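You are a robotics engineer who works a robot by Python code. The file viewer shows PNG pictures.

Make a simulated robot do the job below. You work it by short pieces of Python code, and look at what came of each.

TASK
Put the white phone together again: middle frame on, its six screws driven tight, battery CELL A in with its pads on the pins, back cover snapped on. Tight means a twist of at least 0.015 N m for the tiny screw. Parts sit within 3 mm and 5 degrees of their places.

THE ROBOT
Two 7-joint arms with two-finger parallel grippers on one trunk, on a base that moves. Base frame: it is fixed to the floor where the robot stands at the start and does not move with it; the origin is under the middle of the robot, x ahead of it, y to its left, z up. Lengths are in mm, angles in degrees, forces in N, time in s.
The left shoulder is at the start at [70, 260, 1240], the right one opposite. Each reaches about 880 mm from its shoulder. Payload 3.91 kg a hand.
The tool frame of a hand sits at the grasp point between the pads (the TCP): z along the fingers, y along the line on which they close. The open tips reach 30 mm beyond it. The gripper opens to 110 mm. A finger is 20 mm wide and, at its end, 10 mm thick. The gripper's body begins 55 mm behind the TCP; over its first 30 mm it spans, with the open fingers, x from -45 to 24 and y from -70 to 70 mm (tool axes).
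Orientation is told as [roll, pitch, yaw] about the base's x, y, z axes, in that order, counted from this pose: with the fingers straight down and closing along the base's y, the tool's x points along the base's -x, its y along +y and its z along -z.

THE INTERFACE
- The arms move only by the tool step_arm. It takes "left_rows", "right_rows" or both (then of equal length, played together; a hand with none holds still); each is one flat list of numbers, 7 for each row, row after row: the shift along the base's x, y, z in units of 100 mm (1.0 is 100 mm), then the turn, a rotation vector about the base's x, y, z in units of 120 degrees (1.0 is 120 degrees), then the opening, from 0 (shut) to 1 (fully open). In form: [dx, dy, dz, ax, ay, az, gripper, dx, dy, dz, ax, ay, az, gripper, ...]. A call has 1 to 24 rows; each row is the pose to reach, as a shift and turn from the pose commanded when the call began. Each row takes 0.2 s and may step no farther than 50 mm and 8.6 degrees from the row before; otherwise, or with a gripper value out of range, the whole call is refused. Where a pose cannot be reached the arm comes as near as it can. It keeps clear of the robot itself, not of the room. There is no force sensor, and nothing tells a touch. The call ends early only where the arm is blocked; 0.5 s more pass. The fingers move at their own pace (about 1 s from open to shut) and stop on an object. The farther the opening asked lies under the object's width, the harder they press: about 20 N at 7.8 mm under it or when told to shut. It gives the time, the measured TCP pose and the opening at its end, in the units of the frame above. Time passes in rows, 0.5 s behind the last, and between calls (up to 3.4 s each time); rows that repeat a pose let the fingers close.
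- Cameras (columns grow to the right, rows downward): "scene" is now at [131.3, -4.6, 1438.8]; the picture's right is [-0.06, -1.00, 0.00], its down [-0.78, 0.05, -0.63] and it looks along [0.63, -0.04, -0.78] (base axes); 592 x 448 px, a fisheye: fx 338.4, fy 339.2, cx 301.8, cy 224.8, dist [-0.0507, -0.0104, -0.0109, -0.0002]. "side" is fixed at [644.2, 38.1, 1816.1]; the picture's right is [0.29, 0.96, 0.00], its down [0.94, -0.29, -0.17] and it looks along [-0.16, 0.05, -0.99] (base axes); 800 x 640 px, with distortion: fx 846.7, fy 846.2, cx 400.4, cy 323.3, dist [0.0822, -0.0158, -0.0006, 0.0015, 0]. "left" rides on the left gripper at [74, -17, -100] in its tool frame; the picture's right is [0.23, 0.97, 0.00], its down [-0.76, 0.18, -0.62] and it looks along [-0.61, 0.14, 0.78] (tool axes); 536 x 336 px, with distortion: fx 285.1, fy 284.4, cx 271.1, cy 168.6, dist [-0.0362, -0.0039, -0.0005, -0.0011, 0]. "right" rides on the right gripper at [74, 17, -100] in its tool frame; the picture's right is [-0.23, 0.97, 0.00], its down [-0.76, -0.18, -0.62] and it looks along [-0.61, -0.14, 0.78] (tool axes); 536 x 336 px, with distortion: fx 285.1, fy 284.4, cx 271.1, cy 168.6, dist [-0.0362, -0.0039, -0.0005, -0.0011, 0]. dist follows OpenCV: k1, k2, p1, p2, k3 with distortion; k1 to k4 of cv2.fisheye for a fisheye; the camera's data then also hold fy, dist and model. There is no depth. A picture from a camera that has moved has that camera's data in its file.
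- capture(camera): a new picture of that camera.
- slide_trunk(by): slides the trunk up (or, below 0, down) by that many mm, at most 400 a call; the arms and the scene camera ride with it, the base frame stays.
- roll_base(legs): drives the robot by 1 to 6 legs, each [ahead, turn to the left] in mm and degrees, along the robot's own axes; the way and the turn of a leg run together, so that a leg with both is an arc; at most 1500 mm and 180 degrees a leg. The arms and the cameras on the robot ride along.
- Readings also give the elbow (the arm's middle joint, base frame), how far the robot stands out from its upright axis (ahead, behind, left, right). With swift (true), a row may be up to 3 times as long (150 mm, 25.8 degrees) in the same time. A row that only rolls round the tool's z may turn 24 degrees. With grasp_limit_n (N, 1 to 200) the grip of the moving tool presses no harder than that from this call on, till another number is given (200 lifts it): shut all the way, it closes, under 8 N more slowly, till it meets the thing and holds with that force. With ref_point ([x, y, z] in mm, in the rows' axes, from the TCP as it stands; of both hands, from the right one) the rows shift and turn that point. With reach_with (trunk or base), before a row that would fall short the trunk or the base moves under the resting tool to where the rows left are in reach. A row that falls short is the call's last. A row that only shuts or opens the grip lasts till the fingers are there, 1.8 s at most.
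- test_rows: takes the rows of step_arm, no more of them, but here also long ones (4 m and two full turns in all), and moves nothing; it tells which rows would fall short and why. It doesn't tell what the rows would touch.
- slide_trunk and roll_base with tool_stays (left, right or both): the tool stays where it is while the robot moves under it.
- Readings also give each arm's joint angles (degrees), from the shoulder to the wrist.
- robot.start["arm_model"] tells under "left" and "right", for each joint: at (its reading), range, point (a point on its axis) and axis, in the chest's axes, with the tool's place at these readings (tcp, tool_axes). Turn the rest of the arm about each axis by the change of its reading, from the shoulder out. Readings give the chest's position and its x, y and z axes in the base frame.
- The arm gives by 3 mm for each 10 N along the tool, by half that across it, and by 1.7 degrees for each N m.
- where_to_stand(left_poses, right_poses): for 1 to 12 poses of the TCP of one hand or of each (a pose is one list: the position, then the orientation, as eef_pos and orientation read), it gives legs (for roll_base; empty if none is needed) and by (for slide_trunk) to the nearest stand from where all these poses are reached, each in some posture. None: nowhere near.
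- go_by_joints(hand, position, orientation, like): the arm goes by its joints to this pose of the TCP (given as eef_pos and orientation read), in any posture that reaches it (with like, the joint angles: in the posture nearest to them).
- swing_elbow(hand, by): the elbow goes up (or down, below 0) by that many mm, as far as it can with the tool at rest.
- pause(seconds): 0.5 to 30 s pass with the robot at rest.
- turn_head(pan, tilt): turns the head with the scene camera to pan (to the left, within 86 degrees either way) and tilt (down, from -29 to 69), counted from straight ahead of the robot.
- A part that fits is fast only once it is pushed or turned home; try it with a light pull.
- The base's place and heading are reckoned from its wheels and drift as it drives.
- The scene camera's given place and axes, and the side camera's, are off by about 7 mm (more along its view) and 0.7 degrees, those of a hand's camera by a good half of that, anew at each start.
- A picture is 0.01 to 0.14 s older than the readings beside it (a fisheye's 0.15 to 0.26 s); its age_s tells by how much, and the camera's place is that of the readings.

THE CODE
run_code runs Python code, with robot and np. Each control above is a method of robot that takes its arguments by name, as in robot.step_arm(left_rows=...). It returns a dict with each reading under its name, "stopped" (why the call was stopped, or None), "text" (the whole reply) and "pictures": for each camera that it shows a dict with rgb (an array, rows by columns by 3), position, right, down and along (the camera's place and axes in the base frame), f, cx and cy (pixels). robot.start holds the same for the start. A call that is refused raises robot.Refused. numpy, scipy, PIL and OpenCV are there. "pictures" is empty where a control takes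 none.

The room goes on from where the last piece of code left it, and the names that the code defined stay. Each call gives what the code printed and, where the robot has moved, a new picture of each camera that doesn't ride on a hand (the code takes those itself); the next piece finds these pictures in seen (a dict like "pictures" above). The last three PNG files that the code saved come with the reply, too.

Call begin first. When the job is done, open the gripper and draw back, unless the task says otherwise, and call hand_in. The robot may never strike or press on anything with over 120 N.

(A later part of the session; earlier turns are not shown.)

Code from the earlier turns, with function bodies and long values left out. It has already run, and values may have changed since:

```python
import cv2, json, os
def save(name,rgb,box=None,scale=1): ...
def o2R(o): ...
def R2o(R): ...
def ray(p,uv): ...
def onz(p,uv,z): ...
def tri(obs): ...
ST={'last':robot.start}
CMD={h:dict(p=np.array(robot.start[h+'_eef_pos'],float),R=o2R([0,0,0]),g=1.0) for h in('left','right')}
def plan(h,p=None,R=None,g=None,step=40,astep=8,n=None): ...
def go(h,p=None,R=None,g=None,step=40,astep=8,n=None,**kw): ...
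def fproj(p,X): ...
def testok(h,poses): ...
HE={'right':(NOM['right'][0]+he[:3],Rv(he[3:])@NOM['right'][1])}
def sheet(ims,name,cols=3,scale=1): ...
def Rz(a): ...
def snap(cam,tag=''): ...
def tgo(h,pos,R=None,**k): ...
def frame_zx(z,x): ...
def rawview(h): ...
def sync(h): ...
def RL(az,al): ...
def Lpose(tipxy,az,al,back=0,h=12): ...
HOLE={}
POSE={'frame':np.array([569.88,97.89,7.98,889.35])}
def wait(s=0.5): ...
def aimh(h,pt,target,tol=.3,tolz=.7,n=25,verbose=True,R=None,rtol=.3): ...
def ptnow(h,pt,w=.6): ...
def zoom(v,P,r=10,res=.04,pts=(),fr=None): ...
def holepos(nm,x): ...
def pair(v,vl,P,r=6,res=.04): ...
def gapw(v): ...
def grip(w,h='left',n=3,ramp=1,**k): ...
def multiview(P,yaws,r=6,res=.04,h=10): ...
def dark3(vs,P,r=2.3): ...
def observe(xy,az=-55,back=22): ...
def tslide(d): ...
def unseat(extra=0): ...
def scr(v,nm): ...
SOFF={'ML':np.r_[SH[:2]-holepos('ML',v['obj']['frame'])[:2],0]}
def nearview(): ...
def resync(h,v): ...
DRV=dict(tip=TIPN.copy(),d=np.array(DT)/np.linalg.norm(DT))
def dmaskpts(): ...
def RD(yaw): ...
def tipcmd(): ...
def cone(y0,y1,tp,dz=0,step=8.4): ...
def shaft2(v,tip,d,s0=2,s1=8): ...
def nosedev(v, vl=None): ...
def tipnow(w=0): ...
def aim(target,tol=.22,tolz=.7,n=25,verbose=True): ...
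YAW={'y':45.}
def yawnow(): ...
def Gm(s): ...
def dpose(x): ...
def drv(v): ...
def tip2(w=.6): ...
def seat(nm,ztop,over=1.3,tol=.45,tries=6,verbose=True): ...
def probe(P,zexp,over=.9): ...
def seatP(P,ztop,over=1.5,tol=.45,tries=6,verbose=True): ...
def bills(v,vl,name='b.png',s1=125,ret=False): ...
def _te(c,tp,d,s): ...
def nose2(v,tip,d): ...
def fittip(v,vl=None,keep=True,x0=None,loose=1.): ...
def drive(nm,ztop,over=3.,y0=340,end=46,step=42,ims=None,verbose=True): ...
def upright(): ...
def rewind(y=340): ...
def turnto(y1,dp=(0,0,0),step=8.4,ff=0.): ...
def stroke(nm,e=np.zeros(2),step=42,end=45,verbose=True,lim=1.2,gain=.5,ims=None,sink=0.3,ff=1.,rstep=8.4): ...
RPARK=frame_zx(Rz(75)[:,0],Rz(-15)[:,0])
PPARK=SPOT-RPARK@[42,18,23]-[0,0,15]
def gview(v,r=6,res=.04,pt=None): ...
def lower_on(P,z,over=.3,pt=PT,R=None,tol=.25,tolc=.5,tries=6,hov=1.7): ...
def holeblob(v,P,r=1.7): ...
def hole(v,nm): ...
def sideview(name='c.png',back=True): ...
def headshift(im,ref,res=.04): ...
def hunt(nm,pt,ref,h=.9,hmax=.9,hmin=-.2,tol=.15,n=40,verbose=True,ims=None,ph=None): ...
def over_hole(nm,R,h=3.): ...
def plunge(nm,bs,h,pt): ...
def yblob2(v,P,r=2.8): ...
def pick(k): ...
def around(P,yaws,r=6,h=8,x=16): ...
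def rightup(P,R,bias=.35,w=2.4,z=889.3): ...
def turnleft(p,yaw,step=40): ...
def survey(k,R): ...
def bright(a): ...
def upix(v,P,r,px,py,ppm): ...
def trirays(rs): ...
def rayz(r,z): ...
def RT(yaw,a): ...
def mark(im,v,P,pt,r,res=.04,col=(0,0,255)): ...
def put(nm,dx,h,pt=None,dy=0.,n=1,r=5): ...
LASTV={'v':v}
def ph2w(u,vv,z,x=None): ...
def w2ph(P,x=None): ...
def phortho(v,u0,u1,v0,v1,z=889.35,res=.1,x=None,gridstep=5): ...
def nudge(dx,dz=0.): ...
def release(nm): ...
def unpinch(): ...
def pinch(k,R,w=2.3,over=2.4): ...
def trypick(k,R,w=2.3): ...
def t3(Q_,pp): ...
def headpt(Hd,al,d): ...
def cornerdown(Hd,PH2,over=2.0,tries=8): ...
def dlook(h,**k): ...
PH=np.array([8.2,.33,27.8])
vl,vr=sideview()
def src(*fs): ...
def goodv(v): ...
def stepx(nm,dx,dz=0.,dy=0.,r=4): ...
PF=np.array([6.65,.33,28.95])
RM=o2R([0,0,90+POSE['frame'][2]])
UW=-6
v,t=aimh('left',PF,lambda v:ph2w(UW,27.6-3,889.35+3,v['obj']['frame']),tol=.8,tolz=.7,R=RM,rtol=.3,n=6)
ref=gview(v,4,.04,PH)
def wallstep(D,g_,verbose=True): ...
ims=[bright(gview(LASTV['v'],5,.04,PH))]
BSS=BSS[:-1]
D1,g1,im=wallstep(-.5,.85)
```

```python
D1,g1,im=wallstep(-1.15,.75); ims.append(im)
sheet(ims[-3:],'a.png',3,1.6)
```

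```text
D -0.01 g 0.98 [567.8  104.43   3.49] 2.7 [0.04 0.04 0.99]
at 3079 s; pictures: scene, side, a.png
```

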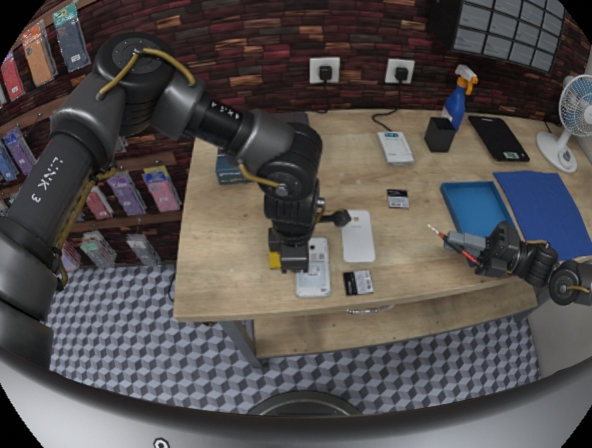

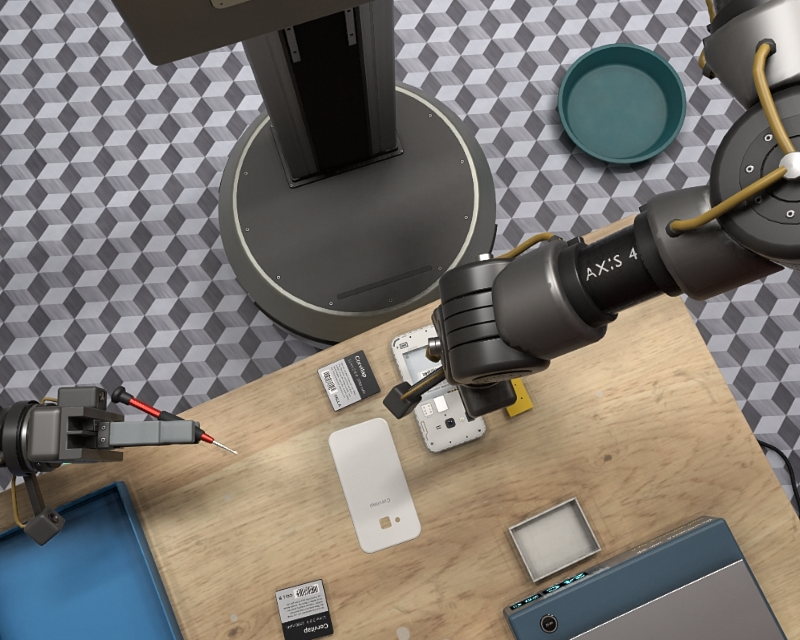

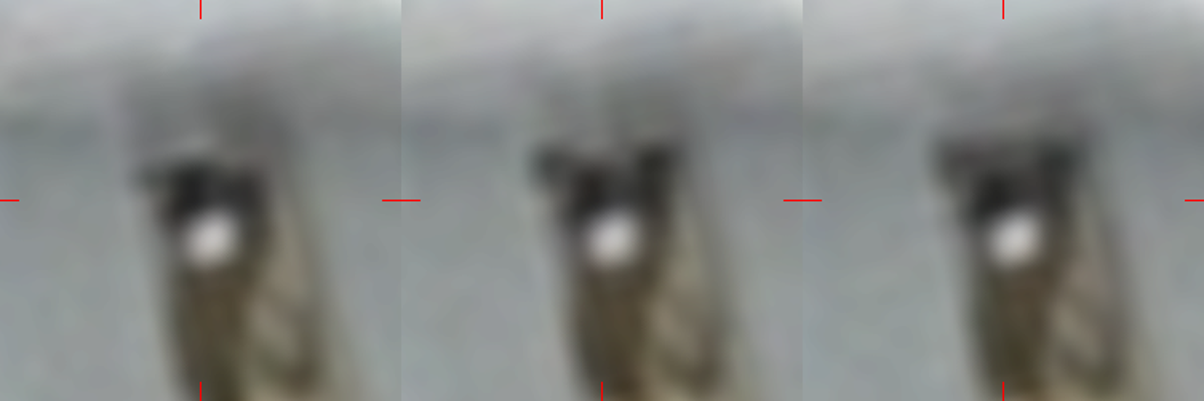

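```python
D1,g1,im=wallstep(3,2.0)
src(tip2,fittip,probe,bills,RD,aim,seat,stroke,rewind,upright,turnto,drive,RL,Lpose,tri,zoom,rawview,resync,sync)
print(DRV,YAW,SOFF,PPARK,RPARK,R2o(RPARK),CMD['right'])
```

```text
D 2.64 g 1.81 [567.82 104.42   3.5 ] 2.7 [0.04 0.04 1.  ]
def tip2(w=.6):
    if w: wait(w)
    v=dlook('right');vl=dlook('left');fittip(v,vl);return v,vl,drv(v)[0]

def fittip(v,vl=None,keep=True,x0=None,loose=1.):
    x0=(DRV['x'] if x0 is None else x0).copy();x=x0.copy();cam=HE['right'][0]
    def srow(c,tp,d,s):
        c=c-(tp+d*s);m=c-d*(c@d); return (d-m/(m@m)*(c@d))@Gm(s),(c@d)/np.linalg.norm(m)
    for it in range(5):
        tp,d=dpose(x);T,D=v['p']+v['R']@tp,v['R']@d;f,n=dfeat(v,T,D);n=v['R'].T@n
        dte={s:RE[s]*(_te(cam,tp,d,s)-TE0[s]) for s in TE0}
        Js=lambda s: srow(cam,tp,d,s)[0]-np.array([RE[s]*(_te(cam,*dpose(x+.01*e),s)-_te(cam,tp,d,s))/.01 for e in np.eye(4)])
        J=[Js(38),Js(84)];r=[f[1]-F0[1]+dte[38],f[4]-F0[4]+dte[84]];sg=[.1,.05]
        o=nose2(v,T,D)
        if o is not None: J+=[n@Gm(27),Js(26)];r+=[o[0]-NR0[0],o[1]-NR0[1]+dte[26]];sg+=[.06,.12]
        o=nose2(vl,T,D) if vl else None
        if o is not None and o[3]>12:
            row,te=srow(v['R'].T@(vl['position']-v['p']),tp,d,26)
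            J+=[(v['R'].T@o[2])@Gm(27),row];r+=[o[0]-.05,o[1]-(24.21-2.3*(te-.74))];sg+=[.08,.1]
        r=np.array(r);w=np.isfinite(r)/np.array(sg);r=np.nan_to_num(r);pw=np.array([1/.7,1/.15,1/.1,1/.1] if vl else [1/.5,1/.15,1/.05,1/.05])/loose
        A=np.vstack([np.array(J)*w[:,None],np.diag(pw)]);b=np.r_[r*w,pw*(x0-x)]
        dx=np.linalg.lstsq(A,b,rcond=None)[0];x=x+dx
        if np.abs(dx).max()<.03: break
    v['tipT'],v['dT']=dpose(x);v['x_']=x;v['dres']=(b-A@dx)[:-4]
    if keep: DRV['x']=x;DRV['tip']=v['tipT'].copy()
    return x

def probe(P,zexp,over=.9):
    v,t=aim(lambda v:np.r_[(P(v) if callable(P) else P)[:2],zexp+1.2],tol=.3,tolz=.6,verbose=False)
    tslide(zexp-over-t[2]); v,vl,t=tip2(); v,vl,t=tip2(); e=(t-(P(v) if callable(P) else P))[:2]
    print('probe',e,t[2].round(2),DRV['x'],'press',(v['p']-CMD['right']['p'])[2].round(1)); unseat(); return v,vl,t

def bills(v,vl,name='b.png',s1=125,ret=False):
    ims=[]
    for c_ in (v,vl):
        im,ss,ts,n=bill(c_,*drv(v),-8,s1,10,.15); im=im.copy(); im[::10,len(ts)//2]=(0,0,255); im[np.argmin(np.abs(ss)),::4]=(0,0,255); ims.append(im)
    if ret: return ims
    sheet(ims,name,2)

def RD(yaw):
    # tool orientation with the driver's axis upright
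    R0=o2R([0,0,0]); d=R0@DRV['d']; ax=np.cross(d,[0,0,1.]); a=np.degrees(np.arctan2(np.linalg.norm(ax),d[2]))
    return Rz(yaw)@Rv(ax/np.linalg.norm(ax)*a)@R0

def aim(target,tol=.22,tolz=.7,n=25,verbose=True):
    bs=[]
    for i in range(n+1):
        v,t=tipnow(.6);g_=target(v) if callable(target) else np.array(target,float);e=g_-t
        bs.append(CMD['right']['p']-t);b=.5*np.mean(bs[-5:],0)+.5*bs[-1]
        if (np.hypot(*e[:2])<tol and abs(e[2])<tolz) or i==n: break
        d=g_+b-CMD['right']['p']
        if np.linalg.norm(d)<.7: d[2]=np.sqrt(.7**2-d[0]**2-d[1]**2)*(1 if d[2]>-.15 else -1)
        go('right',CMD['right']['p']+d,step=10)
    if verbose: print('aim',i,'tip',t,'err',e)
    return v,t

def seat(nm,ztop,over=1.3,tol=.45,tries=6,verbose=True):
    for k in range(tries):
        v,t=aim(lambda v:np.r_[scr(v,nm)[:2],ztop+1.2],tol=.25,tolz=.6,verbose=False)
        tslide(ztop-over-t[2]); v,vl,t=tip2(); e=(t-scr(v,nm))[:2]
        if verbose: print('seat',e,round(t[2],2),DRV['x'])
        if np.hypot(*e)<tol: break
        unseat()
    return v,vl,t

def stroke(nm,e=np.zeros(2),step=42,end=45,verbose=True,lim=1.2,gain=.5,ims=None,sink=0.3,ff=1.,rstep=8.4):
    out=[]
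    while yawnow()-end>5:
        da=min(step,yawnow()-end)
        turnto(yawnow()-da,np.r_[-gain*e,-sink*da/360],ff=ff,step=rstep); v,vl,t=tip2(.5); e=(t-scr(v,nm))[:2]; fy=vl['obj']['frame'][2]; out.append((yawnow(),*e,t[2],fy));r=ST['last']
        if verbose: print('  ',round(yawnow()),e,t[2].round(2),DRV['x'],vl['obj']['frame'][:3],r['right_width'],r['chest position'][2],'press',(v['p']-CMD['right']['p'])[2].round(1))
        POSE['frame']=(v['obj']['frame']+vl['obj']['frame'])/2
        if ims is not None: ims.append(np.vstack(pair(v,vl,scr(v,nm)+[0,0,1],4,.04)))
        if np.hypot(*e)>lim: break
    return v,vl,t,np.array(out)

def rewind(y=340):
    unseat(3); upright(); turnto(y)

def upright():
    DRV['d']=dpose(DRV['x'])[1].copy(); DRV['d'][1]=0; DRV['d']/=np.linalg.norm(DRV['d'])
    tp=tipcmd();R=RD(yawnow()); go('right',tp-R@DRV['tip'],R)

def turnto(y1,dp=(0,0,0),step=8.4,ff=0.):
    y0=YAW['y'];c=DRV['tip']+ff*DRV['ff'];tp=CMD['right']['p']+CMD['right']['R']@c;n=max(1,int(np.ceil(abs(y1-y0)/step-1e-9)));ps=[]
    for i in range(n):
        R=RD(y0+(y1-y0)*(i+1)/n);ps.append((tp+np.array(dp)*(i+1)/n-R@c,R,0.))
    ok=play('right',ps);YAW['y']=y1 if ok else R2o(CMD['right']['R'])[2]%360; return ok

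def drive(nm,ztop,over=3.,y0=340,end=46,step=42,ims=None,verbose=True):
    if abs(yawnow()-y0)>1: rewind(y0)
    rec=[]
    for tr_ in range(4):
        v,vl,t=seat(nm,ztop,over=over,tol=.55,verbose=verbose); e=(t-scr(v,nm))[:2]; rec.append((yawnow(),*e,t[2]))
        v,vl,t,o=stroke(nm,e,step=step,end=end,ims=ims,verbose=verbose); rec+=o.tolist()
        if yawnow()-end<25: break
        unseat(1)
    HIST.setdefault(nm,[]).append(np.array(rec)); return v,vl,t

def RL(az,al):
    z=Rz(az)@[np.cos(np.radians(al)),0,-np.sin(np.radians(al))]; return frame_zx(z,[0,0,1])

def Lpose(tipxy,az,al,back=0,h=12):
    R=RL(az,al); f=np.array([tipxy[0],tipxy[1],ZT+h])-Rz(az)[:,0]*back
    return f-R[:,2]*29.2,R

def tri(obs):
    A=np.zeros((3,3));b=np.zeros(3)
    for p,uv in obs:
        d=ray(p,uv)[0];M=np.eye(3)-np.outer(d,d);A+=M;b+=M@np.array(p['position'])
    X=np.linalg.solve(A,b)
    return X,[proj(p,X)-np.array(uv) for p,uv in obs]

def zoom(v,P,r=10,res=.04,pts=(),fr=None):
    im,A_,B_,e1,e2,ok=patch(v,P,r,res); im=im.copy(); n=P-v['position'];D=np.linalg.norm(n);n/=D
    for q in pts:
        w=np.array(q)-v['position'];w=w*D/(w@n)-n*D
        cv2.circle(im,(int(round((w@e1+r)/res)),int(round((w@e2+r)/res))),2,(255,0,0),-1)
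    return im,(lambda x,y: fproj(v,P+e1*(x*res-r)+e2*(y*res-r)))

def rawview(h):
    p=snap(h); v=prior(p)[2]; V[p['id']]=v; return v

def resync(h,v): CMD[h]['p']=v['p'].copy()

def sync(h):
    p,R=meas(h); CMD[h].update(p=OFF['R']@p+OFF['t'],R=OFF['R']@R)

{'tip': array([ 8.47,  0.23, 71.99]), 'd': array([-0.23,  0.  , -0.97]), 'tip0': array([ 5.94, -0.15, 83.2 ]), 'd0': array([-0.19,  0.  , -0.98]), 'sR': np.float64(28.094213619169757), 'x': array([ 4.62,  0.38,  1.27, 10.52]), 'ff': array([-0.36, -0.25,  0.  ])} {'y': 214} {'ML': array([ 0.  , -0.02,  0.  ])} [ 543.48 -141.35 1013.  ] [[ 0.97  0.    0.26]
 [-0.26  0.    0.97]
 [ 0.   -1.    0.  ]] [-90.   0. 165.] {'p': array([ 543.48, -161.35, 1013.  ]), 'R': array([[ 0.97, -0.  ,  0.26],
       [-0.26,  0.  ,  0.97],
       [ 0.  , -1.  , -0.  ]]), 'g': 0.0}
at 3081 s; pictures: scene, side
```

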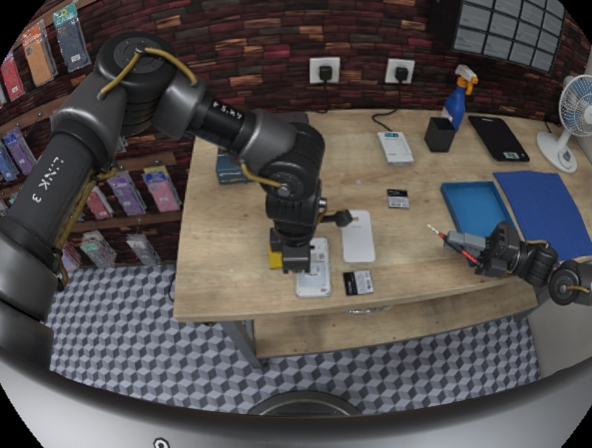

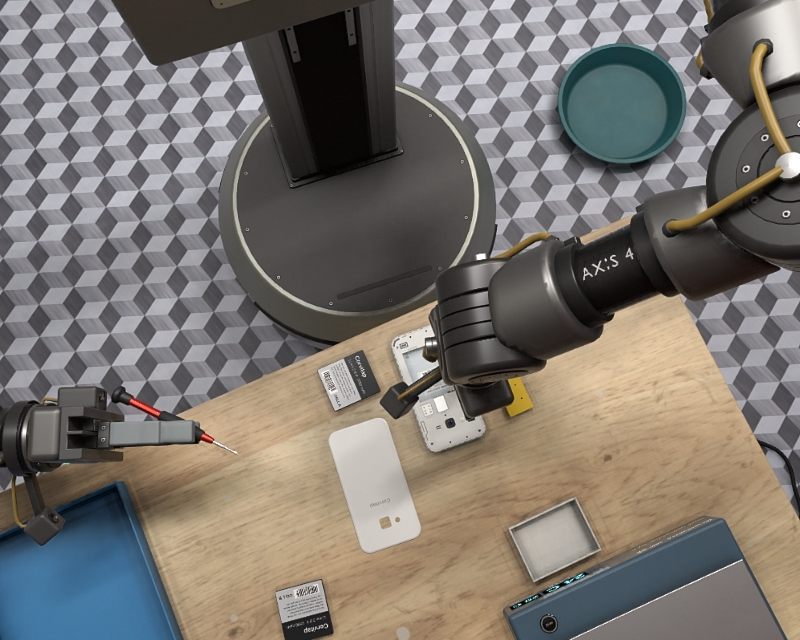

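```python
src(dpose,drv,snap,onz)
vr=rawview('right'); s_=seen['side']
save('a.png',vr['rgb'],None,2); save('b.png',s_['rgb'][370:480,20:260],None,5)
```

```text
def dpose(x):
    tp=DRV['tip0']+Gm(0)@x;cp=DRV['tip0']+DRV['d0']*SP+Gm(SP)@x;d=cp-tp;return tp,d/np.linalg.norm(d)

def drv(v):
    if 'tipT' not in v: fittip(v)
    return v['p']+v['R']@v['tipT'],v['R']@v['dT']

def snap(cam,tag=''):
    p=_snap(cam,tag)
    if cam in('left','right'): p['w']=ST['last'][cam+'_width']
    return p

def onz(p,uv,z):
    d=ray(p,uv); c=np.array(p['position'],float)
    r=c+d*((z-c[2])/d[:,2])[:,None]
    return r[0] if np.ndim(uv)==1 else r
at 3081 s; pictures: a.png, b.png
```

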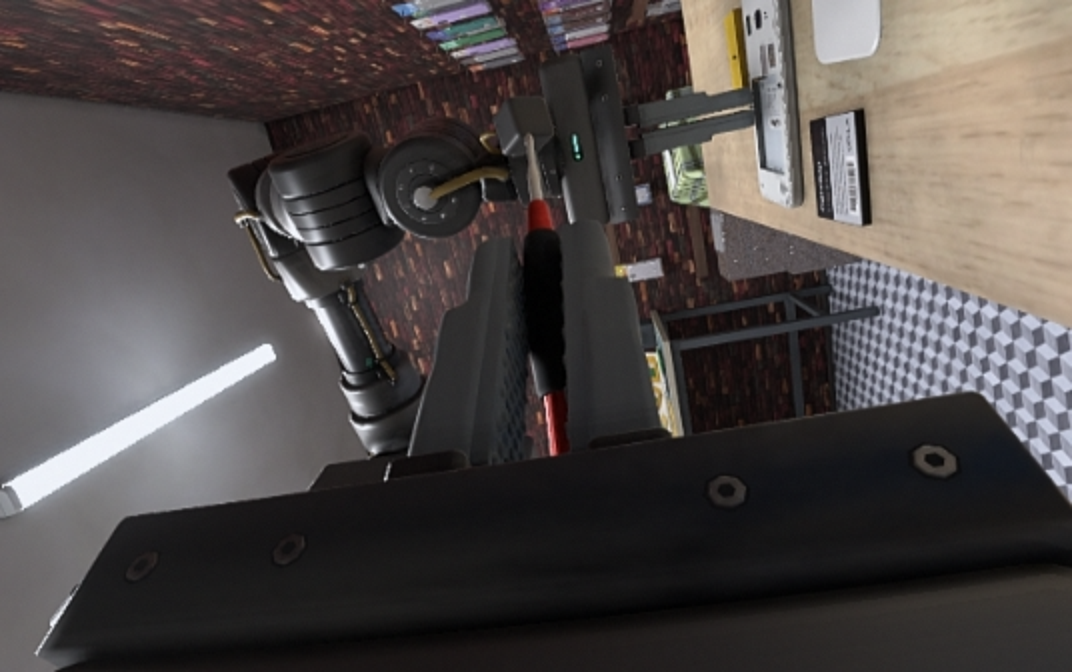

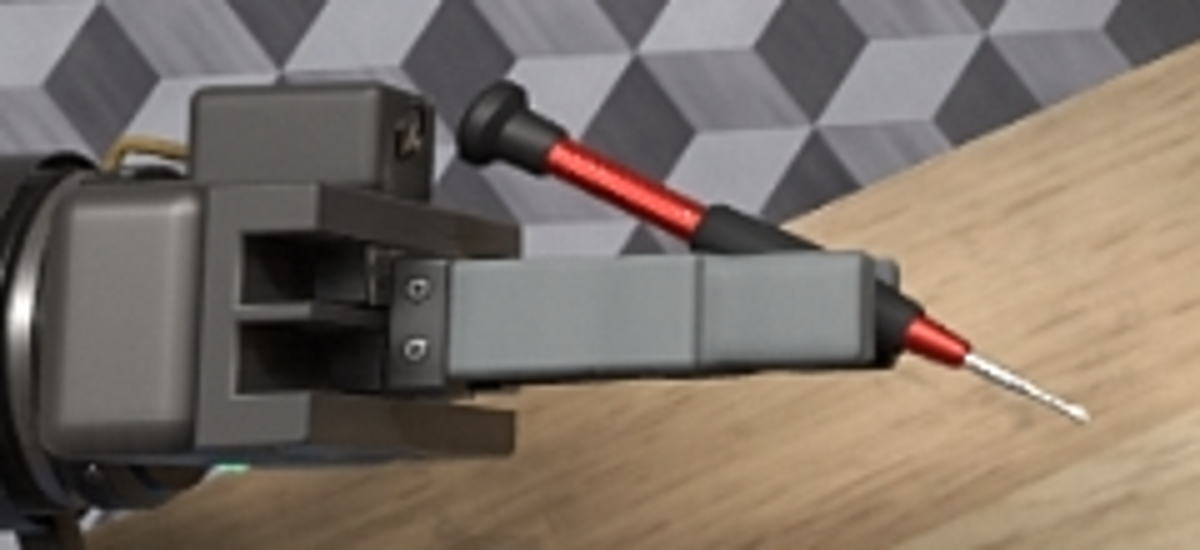

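```python
sp=lambda x,y: np.array([20+x/5-.4,370+y/5-.4])
zt=vr['p'][2]
Tt=onz(s_,sp(1088,415),zt); Ct=onz(s_,sp(462,115),zt); F1=onz(s_,sp(875,255),zt+15); F2=onz(s_,sp(875,362),zt+15)
Fm=(F1+F2)/2; Rr=vr['R']
print('tip',Rr.T@(Tt-Fm)+[0,0,29.3],'cap',Rr.T@(Ct-Fm)+[0,0,29.3],np.linalg.norm(Tt-Ct))
d=Rr.T@ray(vr,np.array([263.8,66.3]))[0]; c=HE['right'][0]
for z in (65,68,71,74): print(c+d*(z-c[2])/d[2])
def RP(az,al):
    z=Rz(az)@[np.cos(np.radians(al)),0,-np.sin(np.radians(al))]; return frame_zx(z,[0,0,-1])
TP=np.array([22,0,69.])
for az,al in [(100,35),(110,35),(100,45),(90,35)]:
    R=RP(az,al); P=ph2w(40,-22,889.35+40)-R@TP
    print(az,al,R2o(R),P,testok('right',plan('right',P,R))[:200])
```

```text
tip [20.78 15.16 65.19] cap [-40.96  14.68 -51.16] 131.71151433781162
[22.38  0.23 65.  ]
[21.43 -0.09 68.  ]
[20.48 -0.42 71.  ]
[19.52 -0.74 74.  ]
100 35 [  0. -55. 100.] [616.72  41.67 986.95] every row is in reach
110 35 [ -0. -55. 110.] [624.11  43.65 986.95] every row is in reach
100 45 [  0. -45. 100.] [614.87  52.17 993.7 ] every row is in reach
90 35 [  0. -55.  90.] [609.09  41.   986.95] every row is in reach
at 3081 s; pictures: scene, side
```

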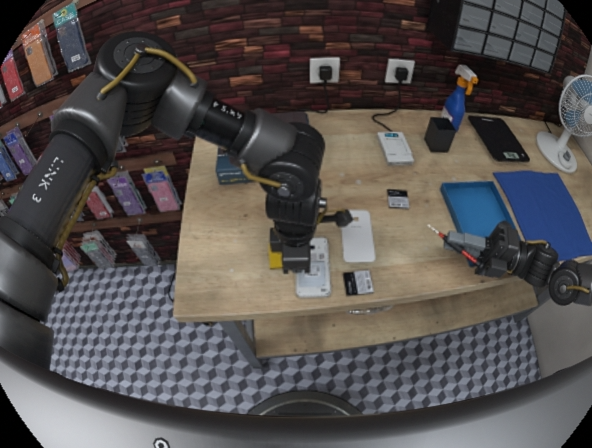

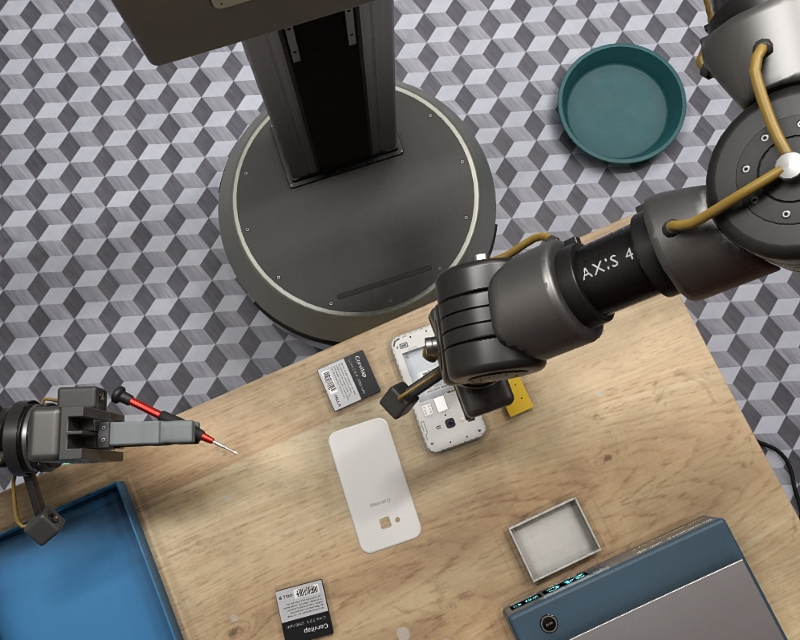

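```python
TP=np.array([22,0.1,66.3]); UW=-20
v,t=aimh('left',PF,lambda v:ph2w(UW,27.6-3,889.35+4,v['obj']['frame']),tol=1,tolz=1,n=3); LASTV['v']=v
RH=RP(94,38); PHOLD=lambda x=None: ph2w(32,-21,889.35,x)
assert tgo('right',[600,-140,1040],RH,step=30)
assert tgo('right',PHOLD()+[0,-25,25]-RH@TP,RH,step=20)
wait(.6); vr=dlook('right'); vl=dlook('left'); print(vr['p'],CMD['right']['p'],R2o(vr['R']),vr['cnt'],vr['obj']['frame'],vl['obj']['frame'])
save('a.png',np.vstack([vr['rgb'],vl['rgb']]),None,1.5)
```

```text
aim left 1 [545.72 127.02 894.08] err [ 0.64  0.68 -0.73] [0. 0. 0.]
Traceback (most recent call last):
  File "code214", line 6, in <module>
    wait(.6); vr=dlook('right'); vl=dlook('left'); print(vr['p'],CMD['right']['p'],R2o(vr['R']),vr['cnt'],vr['obj']['frame'],vl['obj']['frame'])
                 ~~~~~^^^^^^^^^
  File "code191", line 18, in dlook
    if not goodv(best): raise RuntimeError('no fix %s'%(best['cnt'] if best else None))
                        ^^^^^^^^^^^^^^^^^^^^^^^^^^^^^^^^^^^^^^^^^^^^^^^^^^^^^^^^^^^^^^^
RuntimeError: no fix [16, 1]
at 3088 s; pictures: scene, side
```

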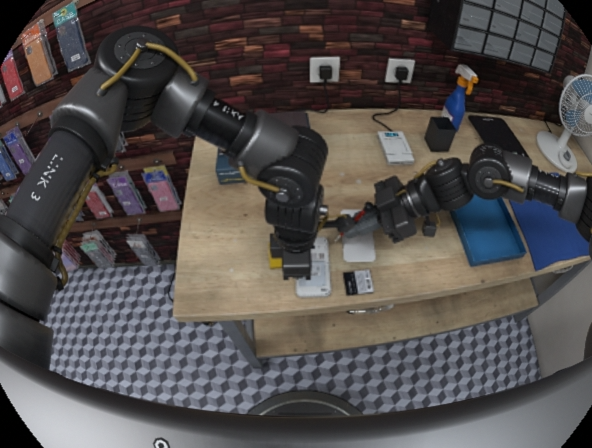

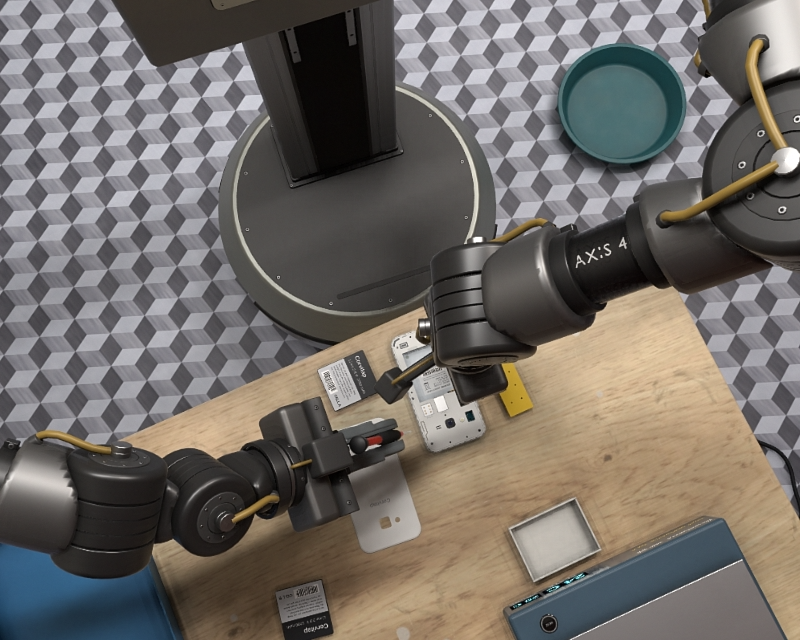

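```python
vr=rawview('right'); vl=dlook('left'); T=vr['p']+vr['R']@TP; print(vr['p'],CMD['right']['p'],w2ph(T))
save('a.png',np.vstack([vr['rgb'],vl['rgb']]),None,2)
```

```text
[608.46  19.21 972.47] [603.85  21.81 972.5 ] [ 35.   -48.32 914.66]
at 3088 s; pictures: a.png
```

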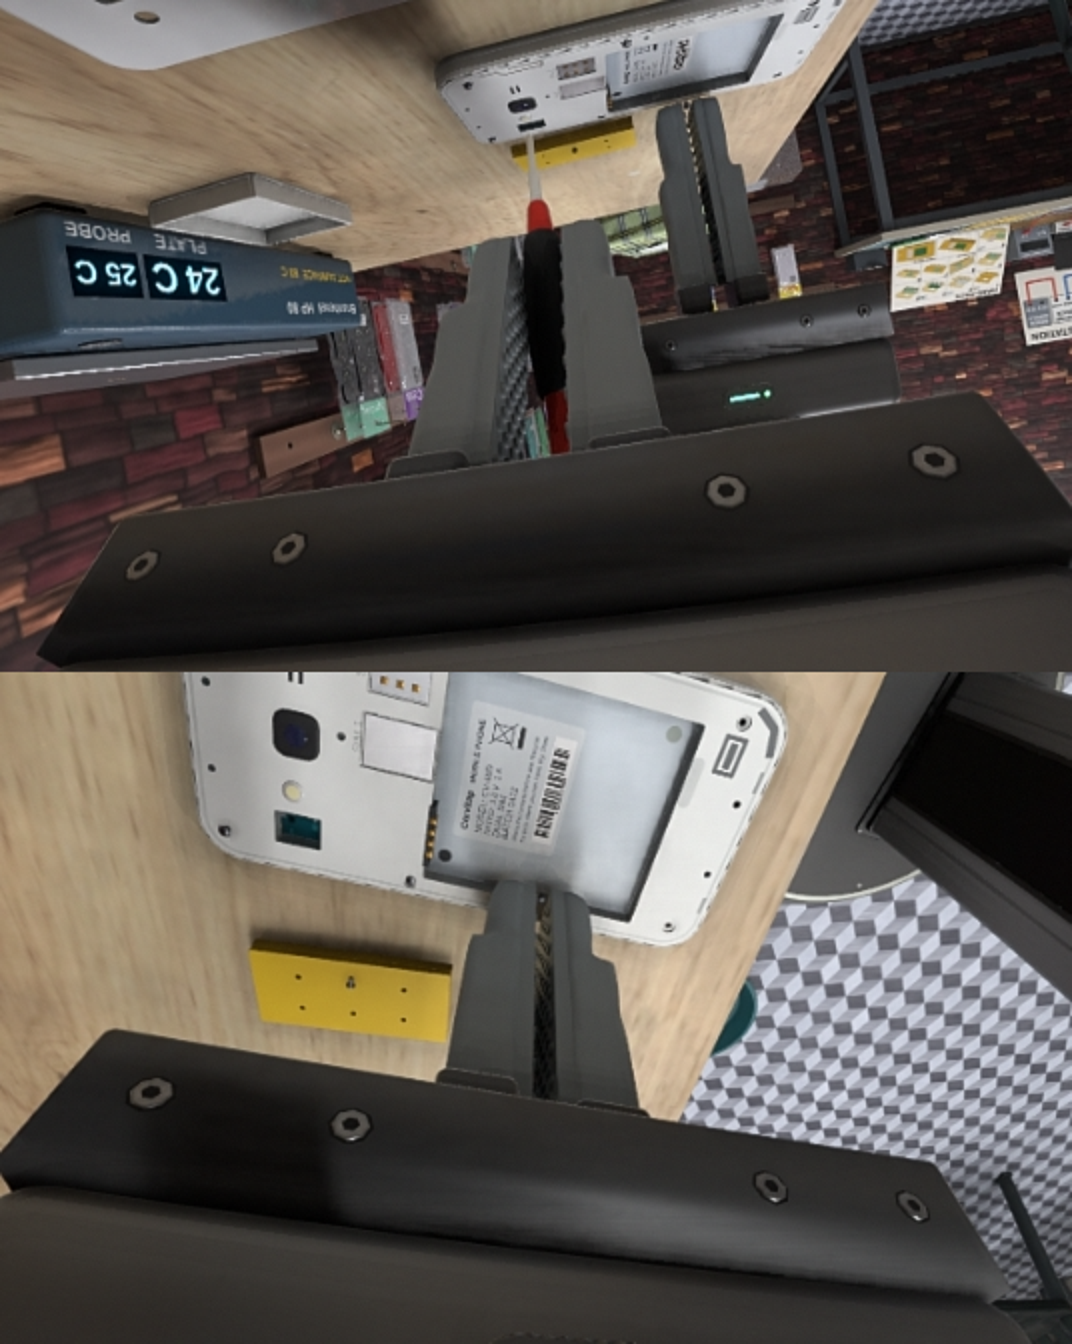

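```python
PHOLD=lambda x=None: ph2w(36,-21,889.35,x)
POSE['frame']=vl['obj']['frame'].copy(); resync('right',vr)
assert tgo('right',PHOLD()+[0,0,7]-RH@TP,RH,step=10)
wait(.6); vr=rawview('right'); T=vr['p']+vr['R']@TP; print(w2ph(T))
im=cv2.resize(vr['rgb'],None,fx=5,fy=5,interpolation=cv2.INTER_CUBIC)
for P in [holepos(k,POSE['frame']) for k in HOLE]+[ph2w(a,b,889.35) for a in (-47.1,10.3) for b in (-27.6,27.6)]+[T,PHOLD()]:
    uv=fproj(vr,P[None])[0]*5+2; cv2.circle(im,(int(uv[0]),int(uv[1])),3,(255,0,0),-1)
save('a.png',im[100:700,1000:2300],None,1)
```

```text
[ 37.   -19.64 896.9 ]
at 3090 s; pictures: scene, side, a.png
```

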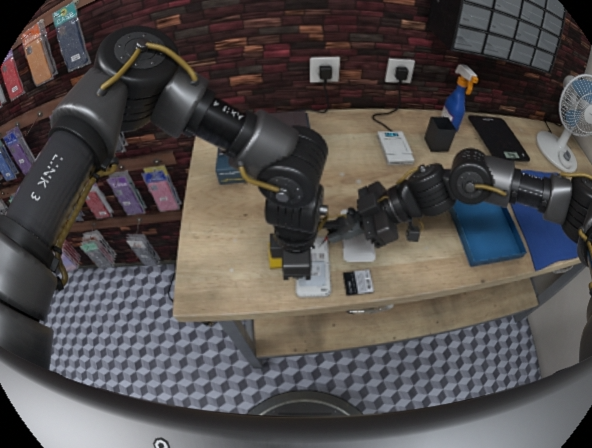

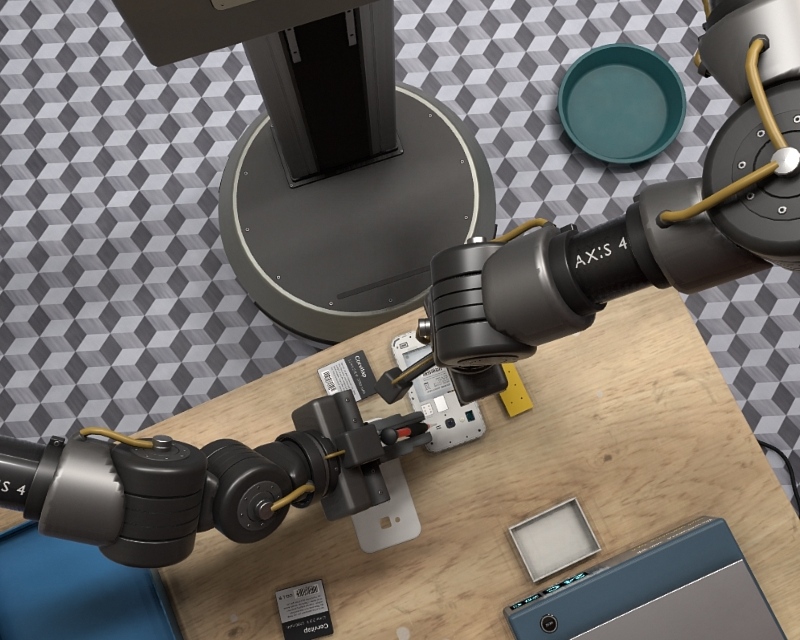

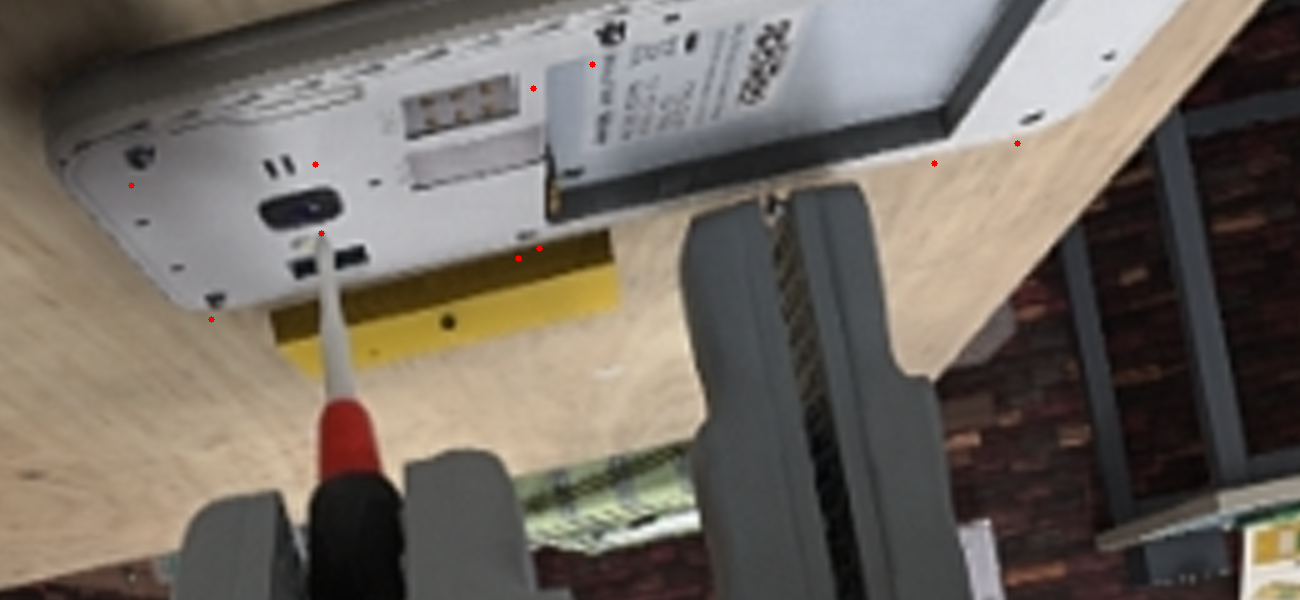

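```python
def imshift(a,b,box,s=14):
    x0,y0,x1,y1=box;f=lambda q: cv2.resize(q.mean(2).astype(np.float32),None,fx=4,fy=4,interpolation=cv2.INTER_CUBIC)
    A=f(a)[y0*4:y1*4,x0*4:x1*4];B=f(b)[max(0,(y0-s)*4):(y1+s)*4,(x0-s)*4:(x1+s)*4]
    c=cv2.matchTemplate(B,A,cv2.TM_CCOEFF_NORMED);j,i=np.unravel_index(np.argmax(c),c.shape)
    return np.array([i/4-s,(j+max(0,(y0-s)*4))/4-y0,c.max()])
prev=vr; 
for dz in (3,3,2,2):
    go('right',CMD['right']['p']-[0,0,dz],step=3); wait(.5); vr=rawview('right')
    print(dz,imshift(prev['rgb'],vr['rgb'],(275,30,315,62)),w2ph(vr['p']+vr['R']@TP)); prev=vr
im=cv2.resize(vr['rgb'],None,fx=5,fy=5,interpolation=cv2.INTER_CUBIC); save('a.png',im[100:700,1000:2300],None,1)
```

```text
3 [1.   5.25 0.94] [ 35.93 -19.12 893.26]
3 [0.   5.   0.95] [ 36.42 -19.99 891.1 ]
2 [1.   2.25 0.98] [ 37.01 -18.66 889.61]
2 [1.25 3.25 0.98] [ 36.93 -18.82 887.23]
at 3094 s; pictures: scene, side, a.png
```

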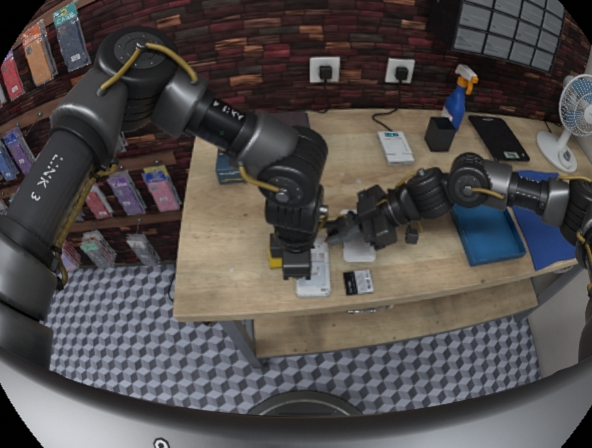

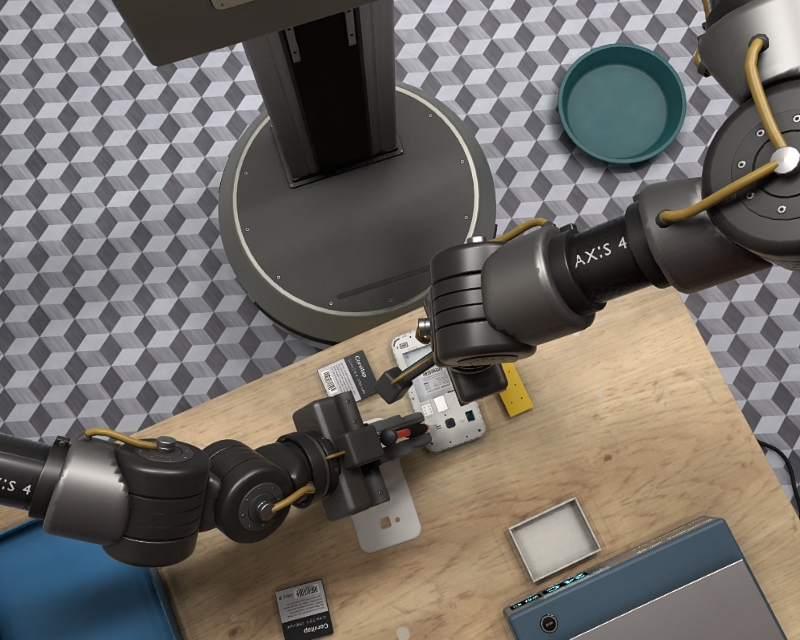

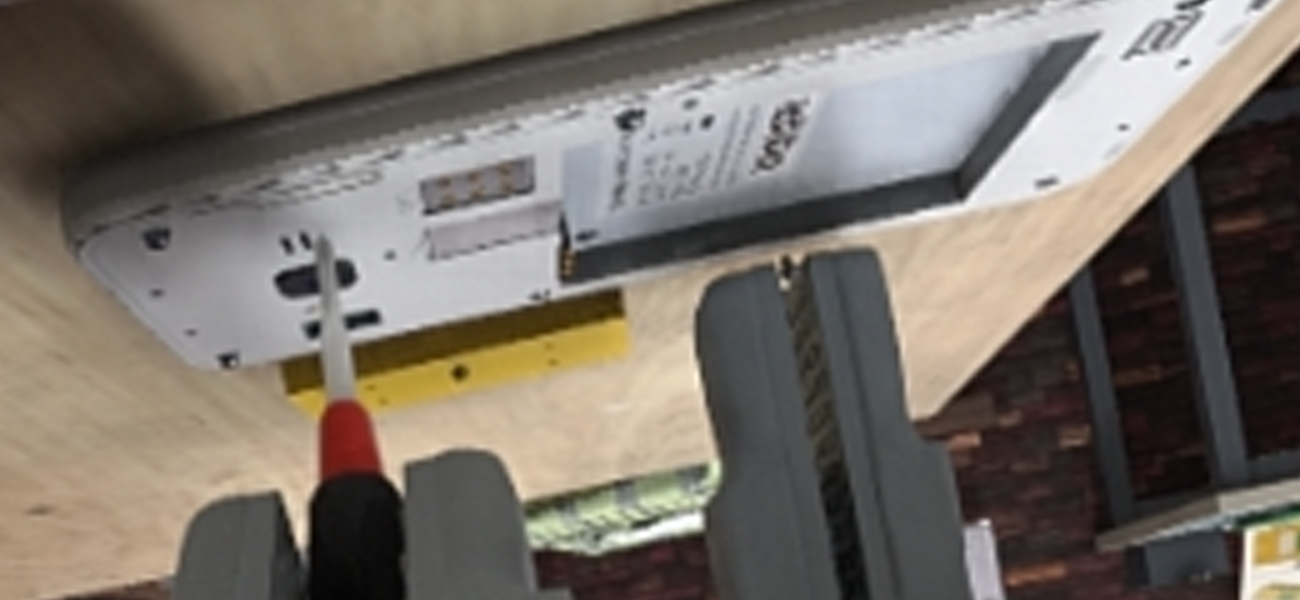

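```python
for dz in (1.5,1.5):
    go('right',CMD['right']['p']-[0,0,dz],step=3); wait(.5); vr=rawview('right')
    print(dz,imshift(prev['rgb'],vr['rgb'],(275,45,315,72)),imshift(prev['rgb'],vr['rgb'],(258,92,280,116),s=5),w2ph(vr['p']+vr['R']@TP)); prev=vr
im=cv2.resize(vr['rgb'],None,fx=5,fy=5,interpolation=cv2.INTER_CUBIC); save('a.png',im[100:700,1000:2300],None,1)
```

```text
1.5 [1.25 3.5  0.92] [0.75 1.5  0.99] [ 37.   -19.45 885.9 ]
1.5 [-0.25  1.5   0.97] [0.   0.75 1.  ] [ 37.19 -19.08 885.9 ]
at 3096 s; pictures: scene, side, a.png
```

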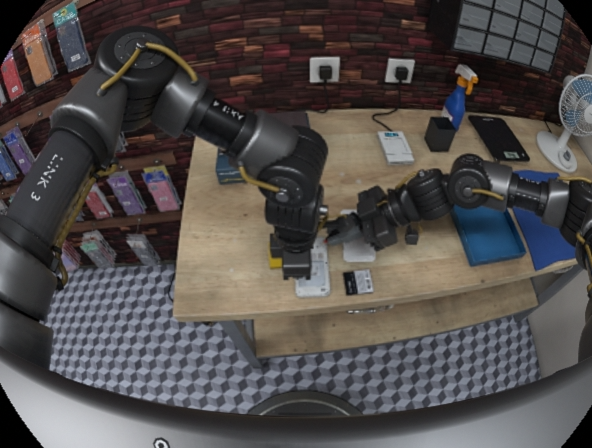

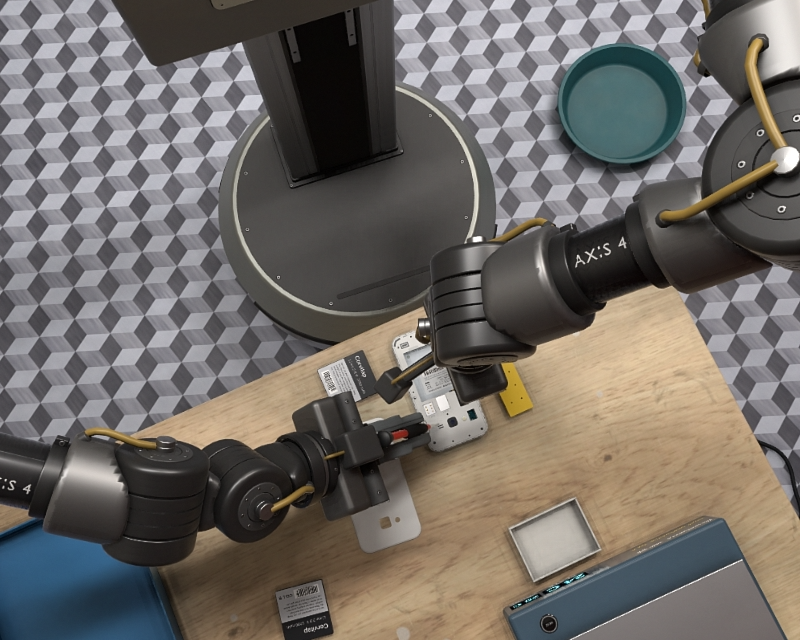

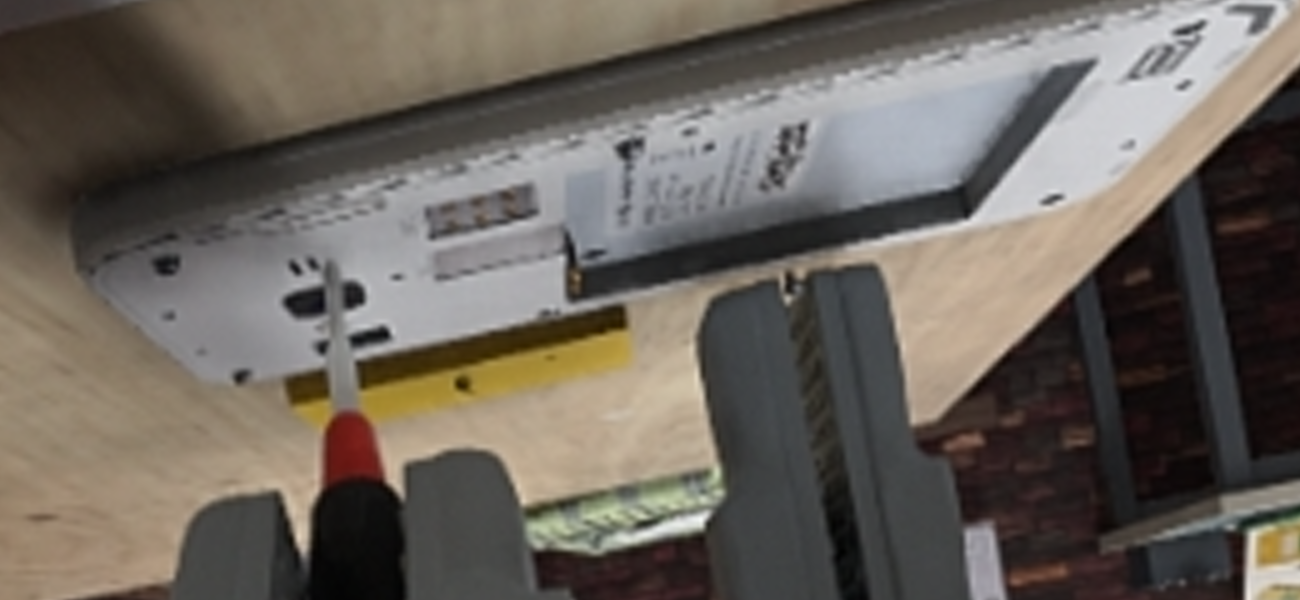

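```python
POSE['frame']=POSE['frame']+[0,2.5,0,0]
v,t=ptnow('left',PF); print(v['obj']['frame'],v['cnt']); POSE['frame']=v['obj']['frame'].copy(); v,t=ptnow('left',PF); print(v['obj']['frame'],v['cnt'],w2ph(t))
LASTV['v']=v;POSE['frame']=v['obj']['frame'].copy(); BSS=BSS[-3:]+[CMD['left']['p']-t]; ref=gview(v,4,.04,PH)
ims=[wallstep(D,g_)[2] for D,g_ in [(3.5,2.0),(2.3,1.1),(1.0,.95)]]
sheet(ims,'a.png',3,1.5)
```

```text
[567.43 106.26   4.61 889.35] [54, 34]
[567.42 106.36   4.57 889.35] [55, 35] [-20.19  22.5  894.19]
D 3.52 g 1.73 [567.4  106.51   4.66] 2.7 [0.   0.04 1.  ]
D 2.62 g 0.74 [567.38 106.49   4.58] 2.7 [0.   0.04 1.  ]
D 1.49 g 0.7 [567.34 106.51   4.57] 2.7 [0.   0.04 1.  ]
at 3101 s; pictures: scene, side, a.png
```

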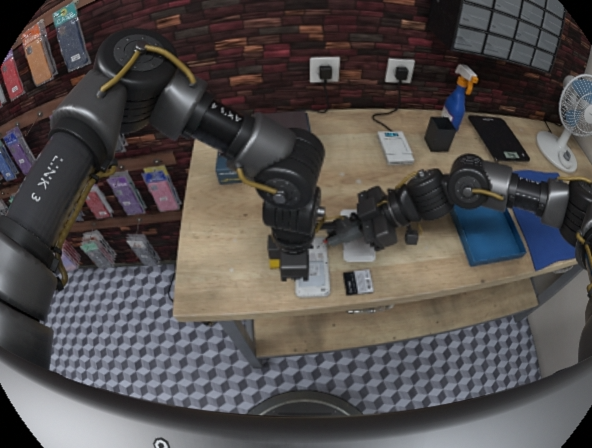

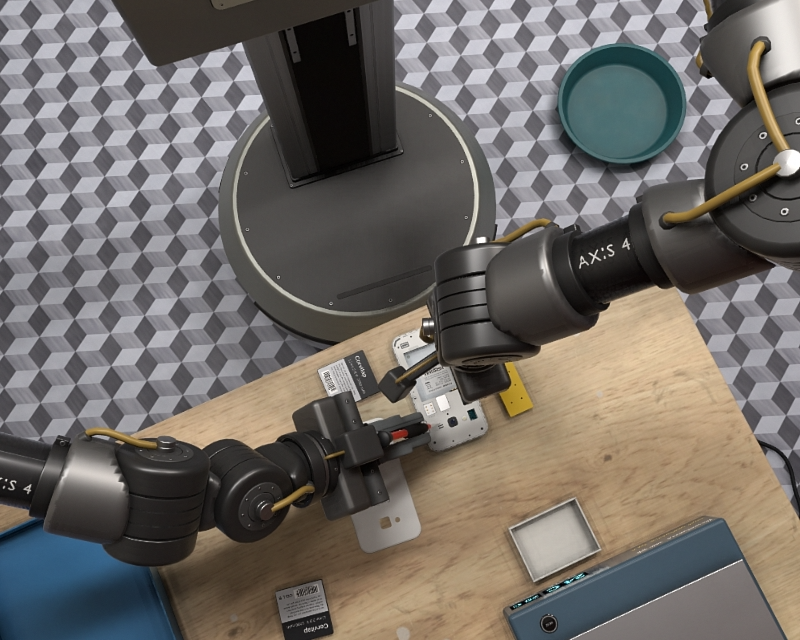

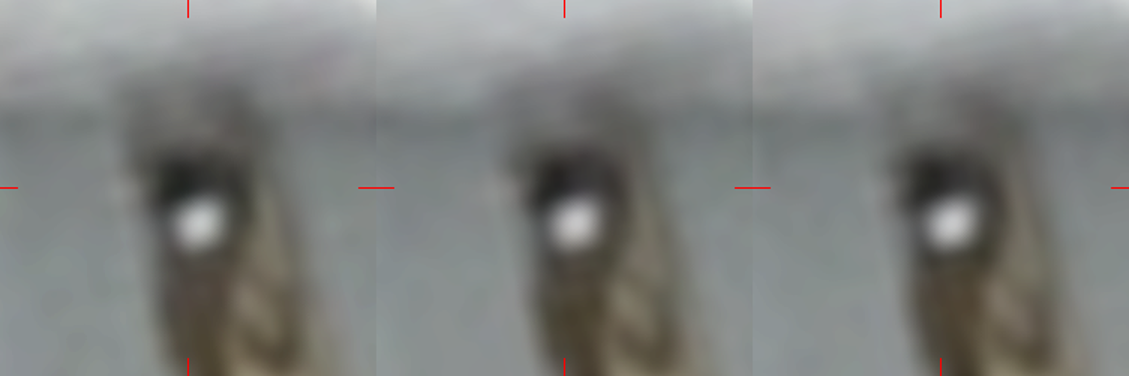

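```python
D1,g1,im=wallstep(-.3,.95); ims.append(im)
sheet(ims[-3:],'a.png',3,1.5)
```

```text
D 0.47 g 0.65 [567.36 106.54   4.59] 2.7 [0.04 0.04 1.  ]
at 3102 s; pictures: scene, side, a.png
```

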